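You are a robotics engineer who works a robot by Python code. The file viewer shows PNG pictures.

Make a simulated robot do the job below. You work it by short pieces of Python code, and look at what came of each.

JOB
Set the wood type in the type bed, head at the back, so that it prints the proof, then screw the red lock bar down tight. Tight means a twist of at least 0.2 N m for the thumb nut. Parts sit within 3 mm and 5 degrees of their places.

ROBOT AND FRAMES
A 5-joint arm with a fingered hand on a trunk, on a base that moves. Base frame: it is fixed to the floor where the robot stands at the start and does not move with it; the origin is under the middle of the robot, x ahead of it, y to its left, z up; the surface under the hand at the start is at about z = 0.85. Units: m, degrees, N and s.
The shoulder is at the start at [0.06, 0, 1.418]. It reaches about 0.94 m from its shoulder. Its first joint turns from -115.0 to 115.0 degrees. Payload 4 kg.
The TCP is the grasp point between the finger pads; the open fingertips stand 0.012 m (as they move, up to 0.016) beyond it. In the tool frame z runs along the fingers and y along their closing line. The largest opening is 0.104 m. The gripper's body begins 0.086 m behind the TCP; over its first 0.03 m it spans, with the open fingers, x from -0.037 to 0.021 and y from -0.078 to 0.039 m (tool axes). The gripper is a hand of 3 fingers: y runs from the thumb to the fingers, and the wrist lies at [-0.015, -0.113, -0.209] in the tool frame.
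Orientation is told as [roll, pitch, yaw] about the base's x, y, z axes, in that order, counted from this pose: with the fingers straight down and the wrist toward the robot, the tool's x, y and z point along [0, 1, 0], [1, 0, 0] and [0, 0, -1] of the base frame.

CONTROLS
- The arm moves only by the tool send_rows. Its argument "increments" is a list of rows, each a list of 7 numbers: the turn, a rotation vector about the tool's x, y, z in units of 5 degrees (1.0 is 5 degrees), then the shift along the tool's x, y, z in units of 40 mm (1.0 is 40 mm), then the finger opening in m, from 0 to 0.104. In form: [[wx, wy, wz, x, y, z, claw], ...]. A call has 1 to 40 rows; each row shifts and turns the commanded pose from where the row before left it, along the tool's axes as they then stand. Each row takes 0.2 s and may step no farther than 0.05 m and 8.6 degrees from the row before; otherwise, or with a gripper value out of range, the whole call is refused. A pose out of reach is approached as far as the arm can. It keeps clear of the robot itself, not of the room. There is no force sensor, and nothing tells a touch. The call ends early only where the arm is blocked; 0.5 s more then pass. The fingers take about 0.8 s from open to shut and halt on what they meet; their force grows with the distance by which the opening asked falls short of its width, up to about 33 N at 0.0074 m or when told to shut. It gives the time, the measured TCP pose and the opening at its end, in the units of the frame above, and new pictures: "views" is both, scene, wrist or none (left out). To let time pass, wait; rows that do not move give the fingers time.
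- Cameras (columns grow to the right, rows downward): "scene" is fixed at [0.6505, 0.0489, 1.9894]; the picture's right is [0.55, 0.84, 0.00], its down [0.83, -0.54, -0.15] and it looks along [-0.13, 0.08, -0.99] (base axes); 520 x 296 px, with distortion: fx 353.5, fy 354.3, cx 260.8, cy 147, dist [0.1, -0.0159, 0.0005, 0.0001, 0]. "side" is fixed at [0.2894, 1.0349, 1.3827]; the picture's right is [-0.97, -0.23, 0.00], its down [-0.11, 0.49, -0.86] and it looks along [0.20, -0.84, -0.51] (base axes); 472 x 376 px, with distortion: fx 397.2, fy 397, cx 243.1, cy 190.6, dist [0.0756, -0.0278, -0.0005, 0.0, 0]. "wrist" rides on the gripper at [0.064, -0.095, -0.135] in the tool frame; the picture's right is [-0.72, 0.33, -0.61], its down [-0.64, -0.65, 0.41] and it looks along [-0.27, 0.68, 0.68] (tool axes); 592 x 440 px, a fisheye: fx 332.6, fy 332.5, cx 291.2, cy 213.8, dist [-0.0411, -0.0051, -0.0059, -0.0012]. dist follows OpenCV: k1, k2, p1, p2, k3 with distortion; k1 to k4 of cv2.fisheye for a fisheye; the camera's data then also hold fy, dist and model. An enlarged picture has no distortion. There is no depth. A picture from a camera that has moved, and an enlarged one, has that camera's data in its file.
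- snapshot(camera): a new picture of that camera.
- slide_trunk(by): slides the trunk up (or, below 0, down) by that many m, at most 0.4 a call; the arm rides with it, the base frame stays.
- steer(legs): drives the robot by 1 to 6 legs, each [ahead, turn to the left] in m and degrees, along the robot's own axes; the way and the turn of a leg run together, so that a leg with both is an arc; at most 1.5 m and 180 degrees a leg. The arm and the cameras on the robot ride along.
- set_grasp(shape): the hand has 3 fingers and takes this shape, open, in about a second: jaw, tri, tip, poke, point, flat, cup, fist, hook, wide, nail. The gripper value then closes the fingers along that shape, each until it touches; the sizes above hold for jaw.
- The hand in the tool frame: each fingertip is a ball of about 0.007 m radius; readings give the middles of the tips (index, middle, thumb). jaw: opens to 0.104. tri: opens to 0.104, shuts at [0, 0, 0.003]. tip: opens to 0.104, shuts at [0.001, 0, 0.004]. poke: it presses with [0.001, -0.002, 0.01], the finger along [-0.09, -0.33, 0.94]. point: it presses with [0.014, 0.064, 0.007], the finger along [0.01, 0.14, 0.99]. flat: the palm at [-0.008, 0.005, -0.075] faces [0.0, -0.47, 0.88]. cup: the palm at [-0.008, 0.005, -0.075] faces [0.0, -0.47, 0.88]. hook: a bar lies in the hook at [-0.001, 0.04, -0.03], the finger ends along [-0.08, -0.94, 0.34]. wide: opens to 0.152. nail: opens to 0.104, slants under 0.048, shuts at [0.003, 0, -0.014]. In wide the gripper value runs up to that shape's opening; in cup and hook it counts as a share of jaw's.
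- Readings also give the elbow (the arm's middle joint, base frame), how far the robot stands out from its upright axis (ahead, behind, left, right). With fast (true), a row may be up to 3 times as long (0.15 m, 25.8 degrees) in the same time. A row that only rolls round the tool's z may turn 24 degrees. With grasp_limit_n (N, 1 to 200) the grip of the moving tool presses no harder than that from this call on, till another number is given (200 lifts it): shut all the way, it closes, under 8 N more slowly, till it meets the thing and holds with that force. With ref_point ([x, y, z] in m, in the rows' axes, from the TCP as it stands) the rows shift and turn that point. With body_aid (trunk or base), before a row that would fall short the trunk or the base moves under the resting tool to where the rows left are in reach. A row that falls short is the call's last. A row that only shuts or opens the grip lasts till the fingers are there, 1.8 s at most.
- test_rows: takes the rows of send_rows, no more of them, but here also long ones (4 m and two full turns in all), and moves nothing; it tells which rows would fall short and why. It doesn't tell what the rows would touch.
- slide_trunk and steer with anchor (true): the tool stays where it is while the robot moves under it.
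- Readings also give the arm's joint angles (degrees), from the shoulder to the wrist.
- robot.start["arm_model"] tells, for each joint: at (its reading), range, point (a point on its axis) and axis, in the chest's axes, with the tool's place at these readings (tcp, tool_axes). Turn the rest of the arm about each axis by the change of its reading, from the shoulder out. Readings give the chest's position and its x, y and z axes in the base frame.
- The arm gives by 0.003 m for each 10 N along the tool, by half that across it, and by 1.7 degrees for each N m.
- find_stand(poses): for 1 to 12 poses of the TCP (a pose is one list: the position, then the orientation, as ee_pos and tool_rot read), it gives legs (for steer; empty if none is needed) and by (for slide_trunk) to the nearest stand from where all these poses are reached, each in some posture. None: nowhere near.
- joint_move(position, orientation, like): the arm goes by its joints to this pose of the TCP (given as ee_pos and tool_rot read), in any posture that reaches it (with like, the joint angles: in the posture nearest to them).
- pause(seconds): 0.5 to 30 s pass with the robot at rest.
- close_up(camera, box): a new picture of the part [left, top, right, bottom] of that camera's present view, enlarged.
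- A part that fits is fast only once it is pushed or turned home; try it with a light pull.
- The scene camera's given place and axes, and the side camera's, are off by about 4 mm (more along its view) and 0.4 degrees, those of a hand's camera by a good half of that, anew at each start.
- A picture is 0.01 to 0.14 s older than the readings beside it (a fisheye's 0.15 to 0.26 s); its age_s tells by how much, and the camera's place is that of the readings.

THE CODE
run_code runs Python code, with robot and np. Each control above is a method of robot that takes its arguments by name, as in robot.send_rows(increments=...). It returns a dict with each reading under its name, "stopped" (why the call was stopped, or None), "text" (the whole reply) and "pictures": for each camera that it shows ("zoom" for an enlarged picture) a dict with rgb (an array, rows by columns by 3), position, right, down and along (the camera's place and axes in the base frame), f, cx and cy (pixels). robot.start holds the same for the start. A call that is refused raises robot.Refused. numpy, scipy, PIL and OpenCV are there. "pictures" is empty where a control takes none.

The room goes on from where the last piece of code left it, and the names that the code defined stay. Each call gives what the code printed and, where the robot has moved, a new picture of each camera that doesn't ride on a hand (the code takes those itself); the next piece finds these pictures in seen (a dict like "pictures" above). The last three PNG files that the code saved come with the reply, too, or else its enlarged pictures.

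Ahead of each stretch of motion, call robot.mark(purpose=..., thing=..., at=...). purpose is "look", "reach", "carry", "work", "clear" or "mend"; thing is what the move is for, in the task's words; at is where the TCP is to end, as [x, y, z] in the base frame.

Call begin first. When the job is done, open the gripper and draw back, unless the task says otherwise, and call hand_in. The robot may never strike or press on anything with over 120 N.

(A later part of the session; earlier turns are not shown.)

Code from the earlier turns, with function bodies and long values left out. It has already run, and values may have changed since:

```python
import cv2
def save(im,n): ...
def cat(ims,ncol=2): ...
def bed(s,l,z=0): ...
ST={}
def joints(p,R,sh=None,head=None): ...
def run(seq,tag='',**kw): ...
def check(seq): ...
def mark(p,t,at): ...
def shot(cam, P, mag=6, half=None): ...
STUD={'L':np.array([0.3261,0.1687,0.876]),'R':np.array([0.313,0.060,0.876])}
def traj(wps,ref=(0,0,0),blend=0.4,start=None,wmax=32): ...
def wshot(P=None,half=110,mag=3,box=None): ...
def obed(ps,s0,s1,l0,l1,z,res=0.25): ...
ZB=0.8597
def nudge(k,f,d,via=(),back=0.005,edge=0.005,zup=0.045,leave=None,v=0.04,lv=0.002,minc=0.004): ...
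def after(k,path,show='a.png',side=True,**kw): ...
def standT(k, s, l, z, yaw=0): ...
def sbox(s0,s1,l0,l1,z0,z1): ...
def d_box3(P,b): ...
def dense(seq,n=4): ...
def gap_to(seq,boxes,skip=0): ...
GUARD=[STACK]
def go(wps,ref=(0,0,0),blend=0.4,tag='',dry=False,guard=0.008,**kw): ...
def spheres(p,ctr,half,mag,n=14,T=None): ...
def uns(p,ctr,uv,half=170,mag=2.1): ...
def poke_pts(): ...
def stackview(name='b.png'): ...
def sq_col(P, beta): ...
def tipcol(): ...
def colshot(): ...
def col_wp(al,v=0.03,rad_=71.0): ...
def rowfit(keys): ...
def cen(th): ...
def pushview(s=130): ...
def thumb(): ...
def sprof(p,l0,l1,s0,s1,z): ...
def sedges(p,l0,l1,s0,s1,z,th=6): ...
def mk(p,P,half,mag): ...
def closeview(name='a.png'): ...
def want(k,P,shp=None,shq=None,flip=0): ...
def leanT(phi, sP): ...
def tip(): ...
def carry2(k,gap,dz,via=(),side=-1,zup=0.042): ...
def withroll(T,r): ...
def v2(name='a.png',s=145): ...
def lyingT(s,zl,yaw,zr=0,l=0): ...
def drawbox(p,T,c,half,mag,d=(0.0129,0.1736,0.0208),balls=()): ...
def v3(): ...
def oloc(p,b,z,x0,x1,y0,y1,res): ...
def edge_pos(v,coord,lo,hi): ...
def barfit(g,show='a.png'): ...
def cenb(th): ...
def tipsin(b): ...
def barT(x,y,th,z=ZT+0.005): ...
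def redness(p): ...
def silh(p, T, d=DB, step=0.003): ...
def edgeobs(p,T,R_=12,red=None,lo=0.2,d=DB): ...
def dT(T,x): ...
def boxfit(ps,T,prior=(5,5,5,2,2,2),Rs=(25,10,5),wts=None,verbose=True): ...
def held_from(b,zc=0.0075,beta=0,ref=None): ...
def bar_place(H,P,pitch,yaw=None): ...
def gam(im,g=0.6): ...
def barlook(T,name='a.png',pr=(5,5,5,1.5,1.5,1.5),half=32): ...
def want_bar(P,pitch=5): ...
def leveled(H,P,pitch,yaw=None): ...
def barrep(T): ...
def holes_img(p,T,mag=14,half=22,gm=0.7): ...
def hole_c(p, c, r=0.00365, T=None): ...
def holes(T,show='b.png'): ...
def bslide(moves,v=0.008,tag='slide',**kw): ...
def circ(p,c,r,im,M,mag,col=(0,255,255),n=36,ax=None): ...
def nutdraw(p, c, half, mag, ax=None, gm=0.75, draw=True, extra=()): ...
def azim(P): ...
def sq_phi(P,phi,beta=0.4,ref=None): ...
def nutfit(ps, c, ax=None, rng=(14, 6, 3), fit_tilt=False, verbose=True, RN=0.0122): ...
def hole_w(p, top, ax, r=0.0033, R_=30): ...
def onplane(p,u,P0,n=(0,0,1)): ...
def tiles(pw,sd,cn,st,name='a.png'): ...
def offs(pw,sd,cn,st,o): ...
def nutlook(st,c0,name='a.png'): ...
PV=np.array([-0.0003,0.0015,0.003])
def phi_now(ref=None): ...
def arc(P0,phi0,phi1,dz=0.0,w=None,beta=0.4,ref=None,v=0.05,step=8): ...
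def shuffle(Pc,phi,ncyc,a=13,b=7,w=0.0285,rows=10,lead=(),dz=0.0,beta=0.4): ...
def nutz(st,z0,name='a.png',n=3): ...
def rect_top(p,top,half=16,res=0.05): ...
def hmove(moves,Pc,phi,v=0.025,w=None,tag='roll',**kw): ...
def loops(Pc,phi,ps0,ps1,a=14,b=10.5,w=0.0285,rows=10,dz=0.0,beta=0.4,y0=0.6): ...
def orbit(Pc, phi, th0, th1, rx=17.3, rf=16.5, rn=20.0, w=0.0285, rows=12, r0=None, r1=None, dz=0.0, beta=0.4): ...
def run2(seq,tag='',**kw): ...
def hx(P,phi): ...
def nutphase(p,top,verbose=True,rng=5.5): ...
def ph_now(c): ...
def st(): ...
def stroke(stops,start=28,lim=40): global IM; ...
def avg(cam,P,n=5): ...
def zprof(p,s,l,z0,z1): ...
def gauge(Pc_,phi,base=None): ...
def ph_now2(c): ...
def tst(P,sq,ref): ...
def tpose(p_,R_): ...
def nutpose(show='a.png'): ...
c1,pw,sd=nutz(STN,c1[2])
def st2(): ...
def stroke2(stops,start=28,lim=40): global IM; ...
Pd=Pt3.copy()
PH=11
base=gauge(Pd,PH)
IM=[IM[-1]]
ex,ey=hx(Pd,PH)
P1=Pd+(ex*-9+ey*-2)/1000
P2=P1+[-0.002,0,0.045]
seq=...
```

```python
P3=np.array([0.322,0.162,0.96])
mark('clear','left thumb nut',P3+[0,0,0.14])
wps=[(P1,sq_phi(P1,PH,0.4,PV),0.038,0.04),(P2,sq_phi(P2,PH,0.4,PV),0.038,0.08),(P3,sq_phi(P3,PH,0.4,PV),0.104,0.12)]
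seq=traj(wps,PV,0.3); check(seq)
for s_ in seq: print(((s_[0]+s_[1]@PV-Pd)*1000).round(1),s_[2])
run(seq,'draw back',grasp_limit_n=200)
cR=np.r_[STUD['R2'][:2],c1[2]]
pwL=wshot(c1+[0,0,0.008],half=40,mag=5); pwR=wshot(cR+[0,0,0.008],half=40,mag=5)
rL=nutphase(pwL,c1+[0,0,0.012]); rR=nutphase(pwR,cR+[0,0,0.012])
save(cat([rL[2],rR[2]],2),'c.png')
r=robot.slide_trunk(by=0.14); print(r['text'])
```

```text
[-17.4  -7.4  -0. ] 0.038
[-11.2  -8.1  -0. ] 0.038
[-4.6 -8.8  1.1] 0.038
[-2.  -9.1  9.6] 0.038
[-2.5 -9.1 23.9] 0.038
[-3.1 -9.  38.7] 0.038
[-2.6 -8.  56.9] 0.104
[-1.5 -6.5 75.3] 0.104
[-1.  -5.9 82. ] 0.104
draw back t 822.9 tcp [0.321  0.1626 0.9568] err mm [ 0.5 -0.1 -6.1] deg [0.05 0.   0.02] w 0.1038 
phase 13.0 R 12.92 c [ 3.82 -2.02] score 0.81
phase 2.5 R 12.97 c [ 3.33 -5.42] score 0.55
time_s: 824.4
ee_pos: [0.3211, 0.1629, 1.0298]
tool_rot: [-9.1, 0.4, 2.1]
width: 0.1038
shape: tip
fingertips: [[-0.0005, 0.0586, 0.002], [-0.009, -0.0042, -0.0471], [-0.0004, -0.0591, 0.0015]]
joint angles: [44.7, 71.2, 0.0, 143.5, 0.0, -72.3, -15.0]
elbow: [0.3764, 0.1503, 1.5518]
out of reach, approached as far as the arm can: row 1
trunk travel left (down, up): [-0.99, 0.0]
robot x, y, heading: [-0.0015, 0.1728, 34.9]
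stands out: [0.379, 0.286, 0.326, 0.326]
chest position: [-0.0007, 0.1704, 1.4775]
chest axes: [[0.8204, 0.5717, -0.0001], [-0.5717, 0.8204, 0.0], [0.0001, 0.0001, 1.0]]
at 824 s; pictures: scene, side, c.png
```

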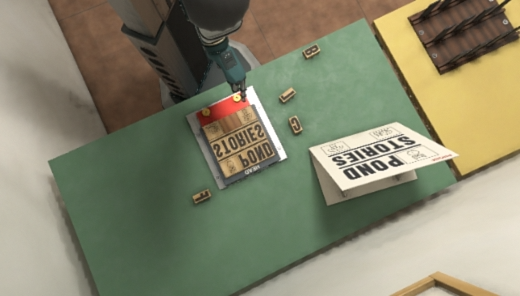

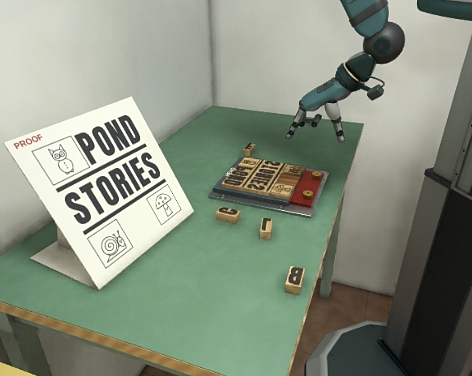

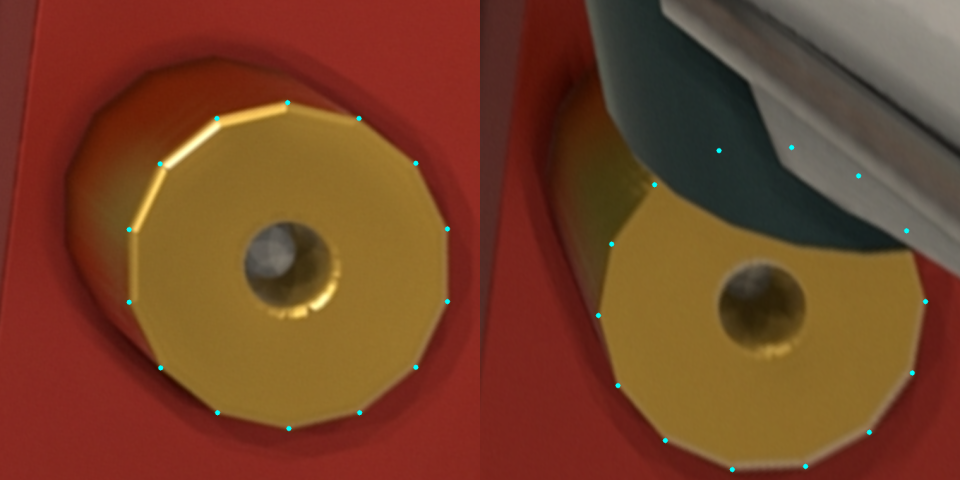

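```python
a=robot.close_up(camera='scene',box=[175,75,305,200])['pictures']['zoom']['rgb']
b=robot.close_up(camera='side',box=[200,140,340,230])['pictures']['zoom']['rgb']
c=robot.close_up(camera='side',box=[0,90,200,295])['pictures']['zoom']['rgb']
d=robot.snapshot(camera='wrist')['pictures']['wrist']['rgb']
def H_(im,h): return cv2.resize(im,(int(im.shape[1]*h/im.shape[0]),h),interpolation=cv2.INTER_CUBIC)
save(np.hstack([H_(a,800),H_(c,800)]),'a.png'); save(H_(b,900),'b.png'); save(H_(d,880),'c.png')
```

```text
at 824 s; pictures: b.png, c.png
```

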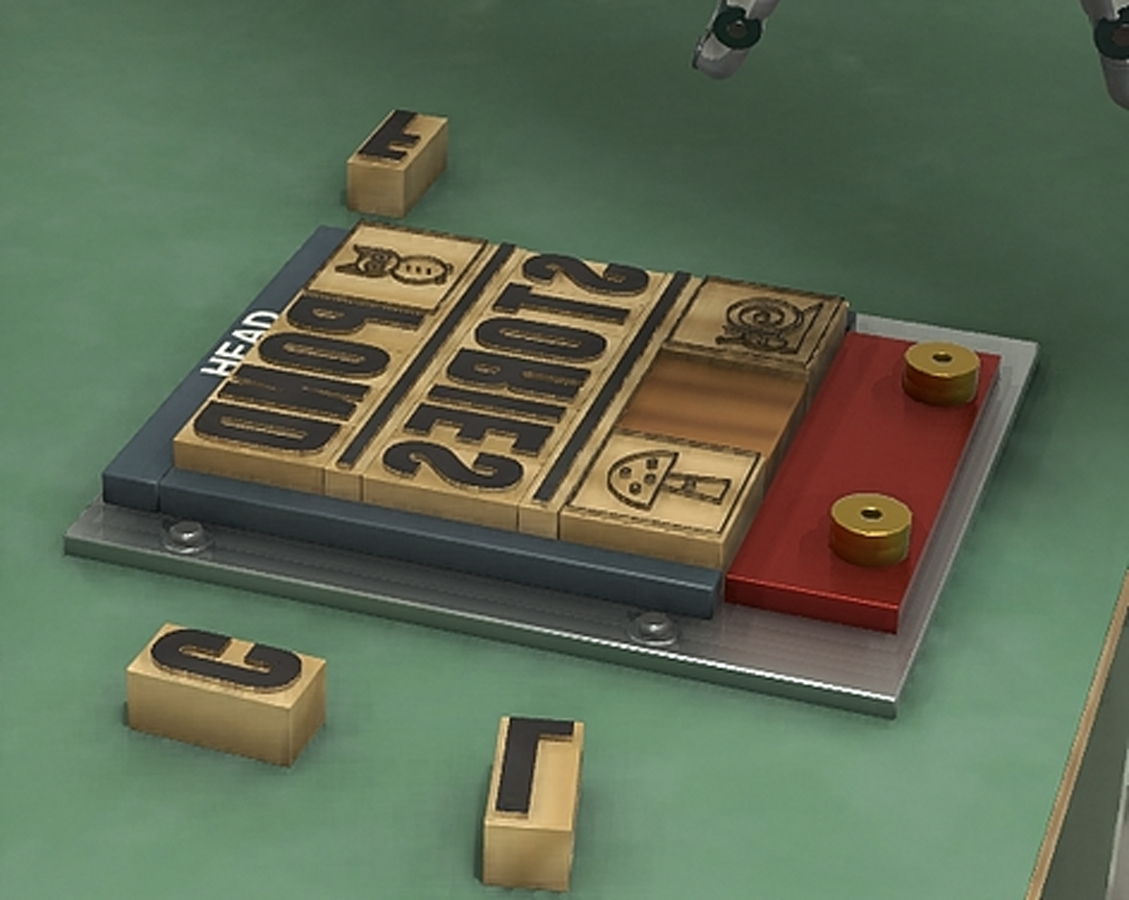

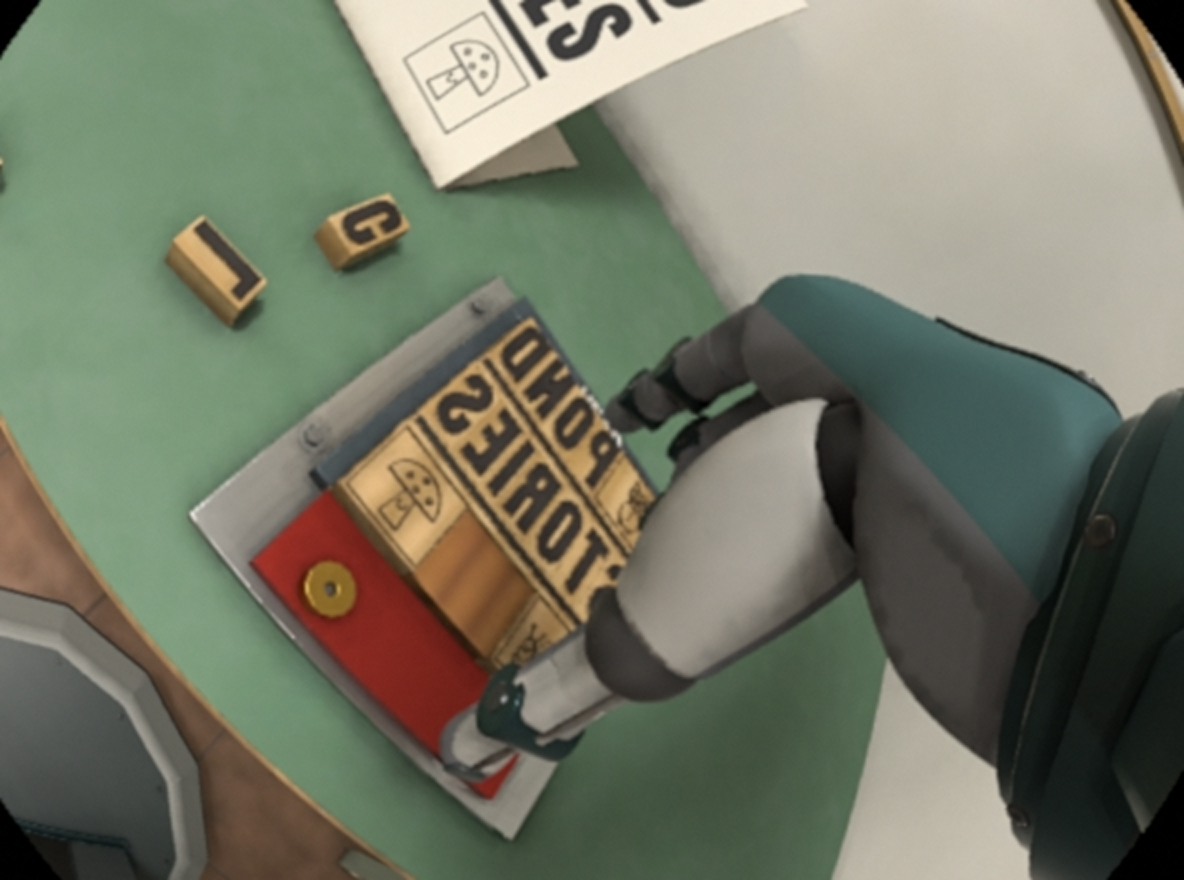

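```python
sc_=shot('scene',bed(110,0,ZB+0.02),half=56)
im=obed(sc_,-25,245,-110,110,ZB+0.022,0.33)
save(np.hstack([H_(im[:,::-1].copy(),760),H_(c,760)]),'d.png'); print(im.shape)
```

```text
(819, 667, 3)
at 824 s; pictures: d.png
```

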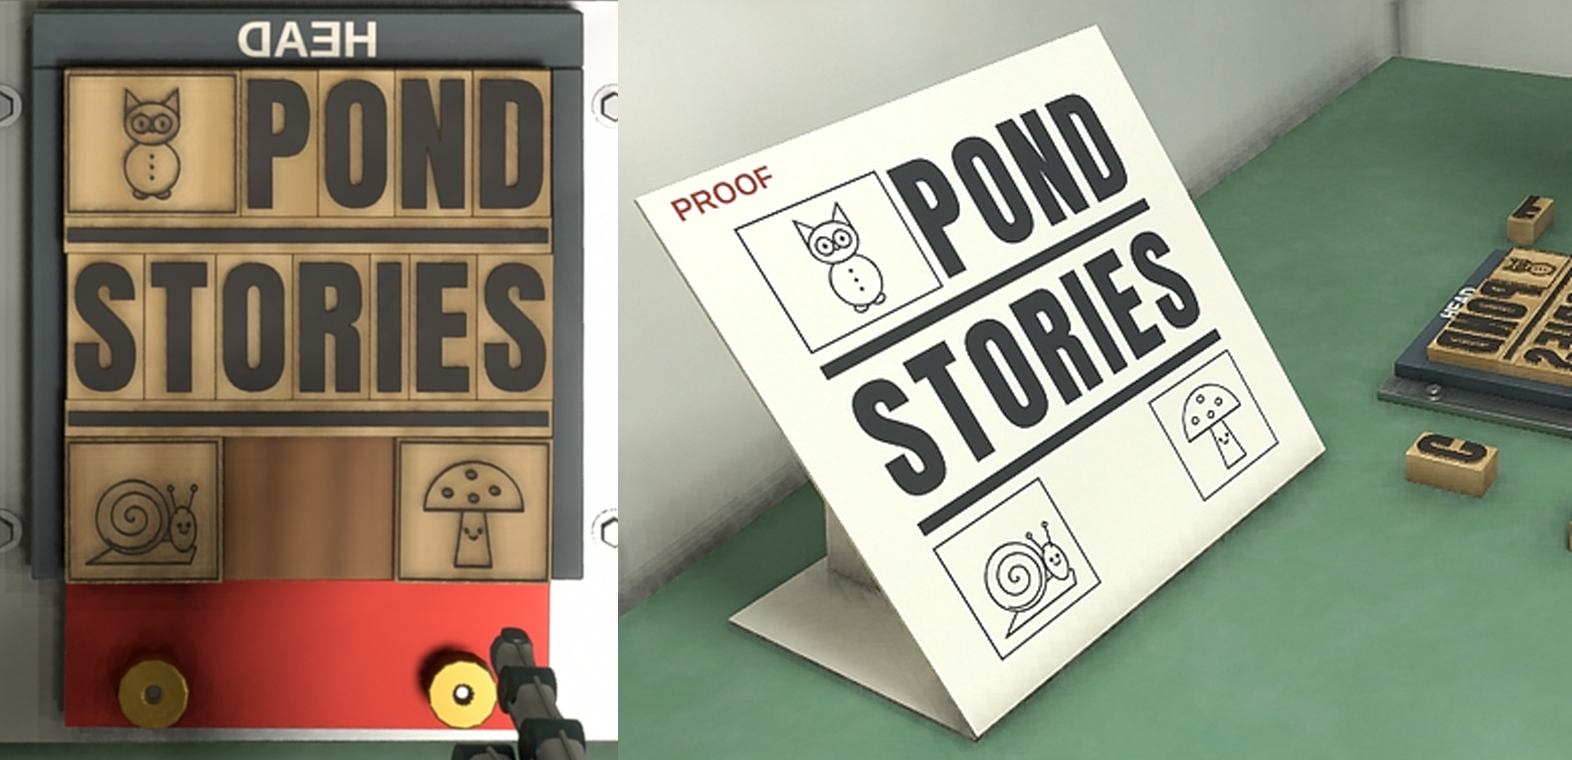

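Request:
hand_in()

```text
Handed in.
```

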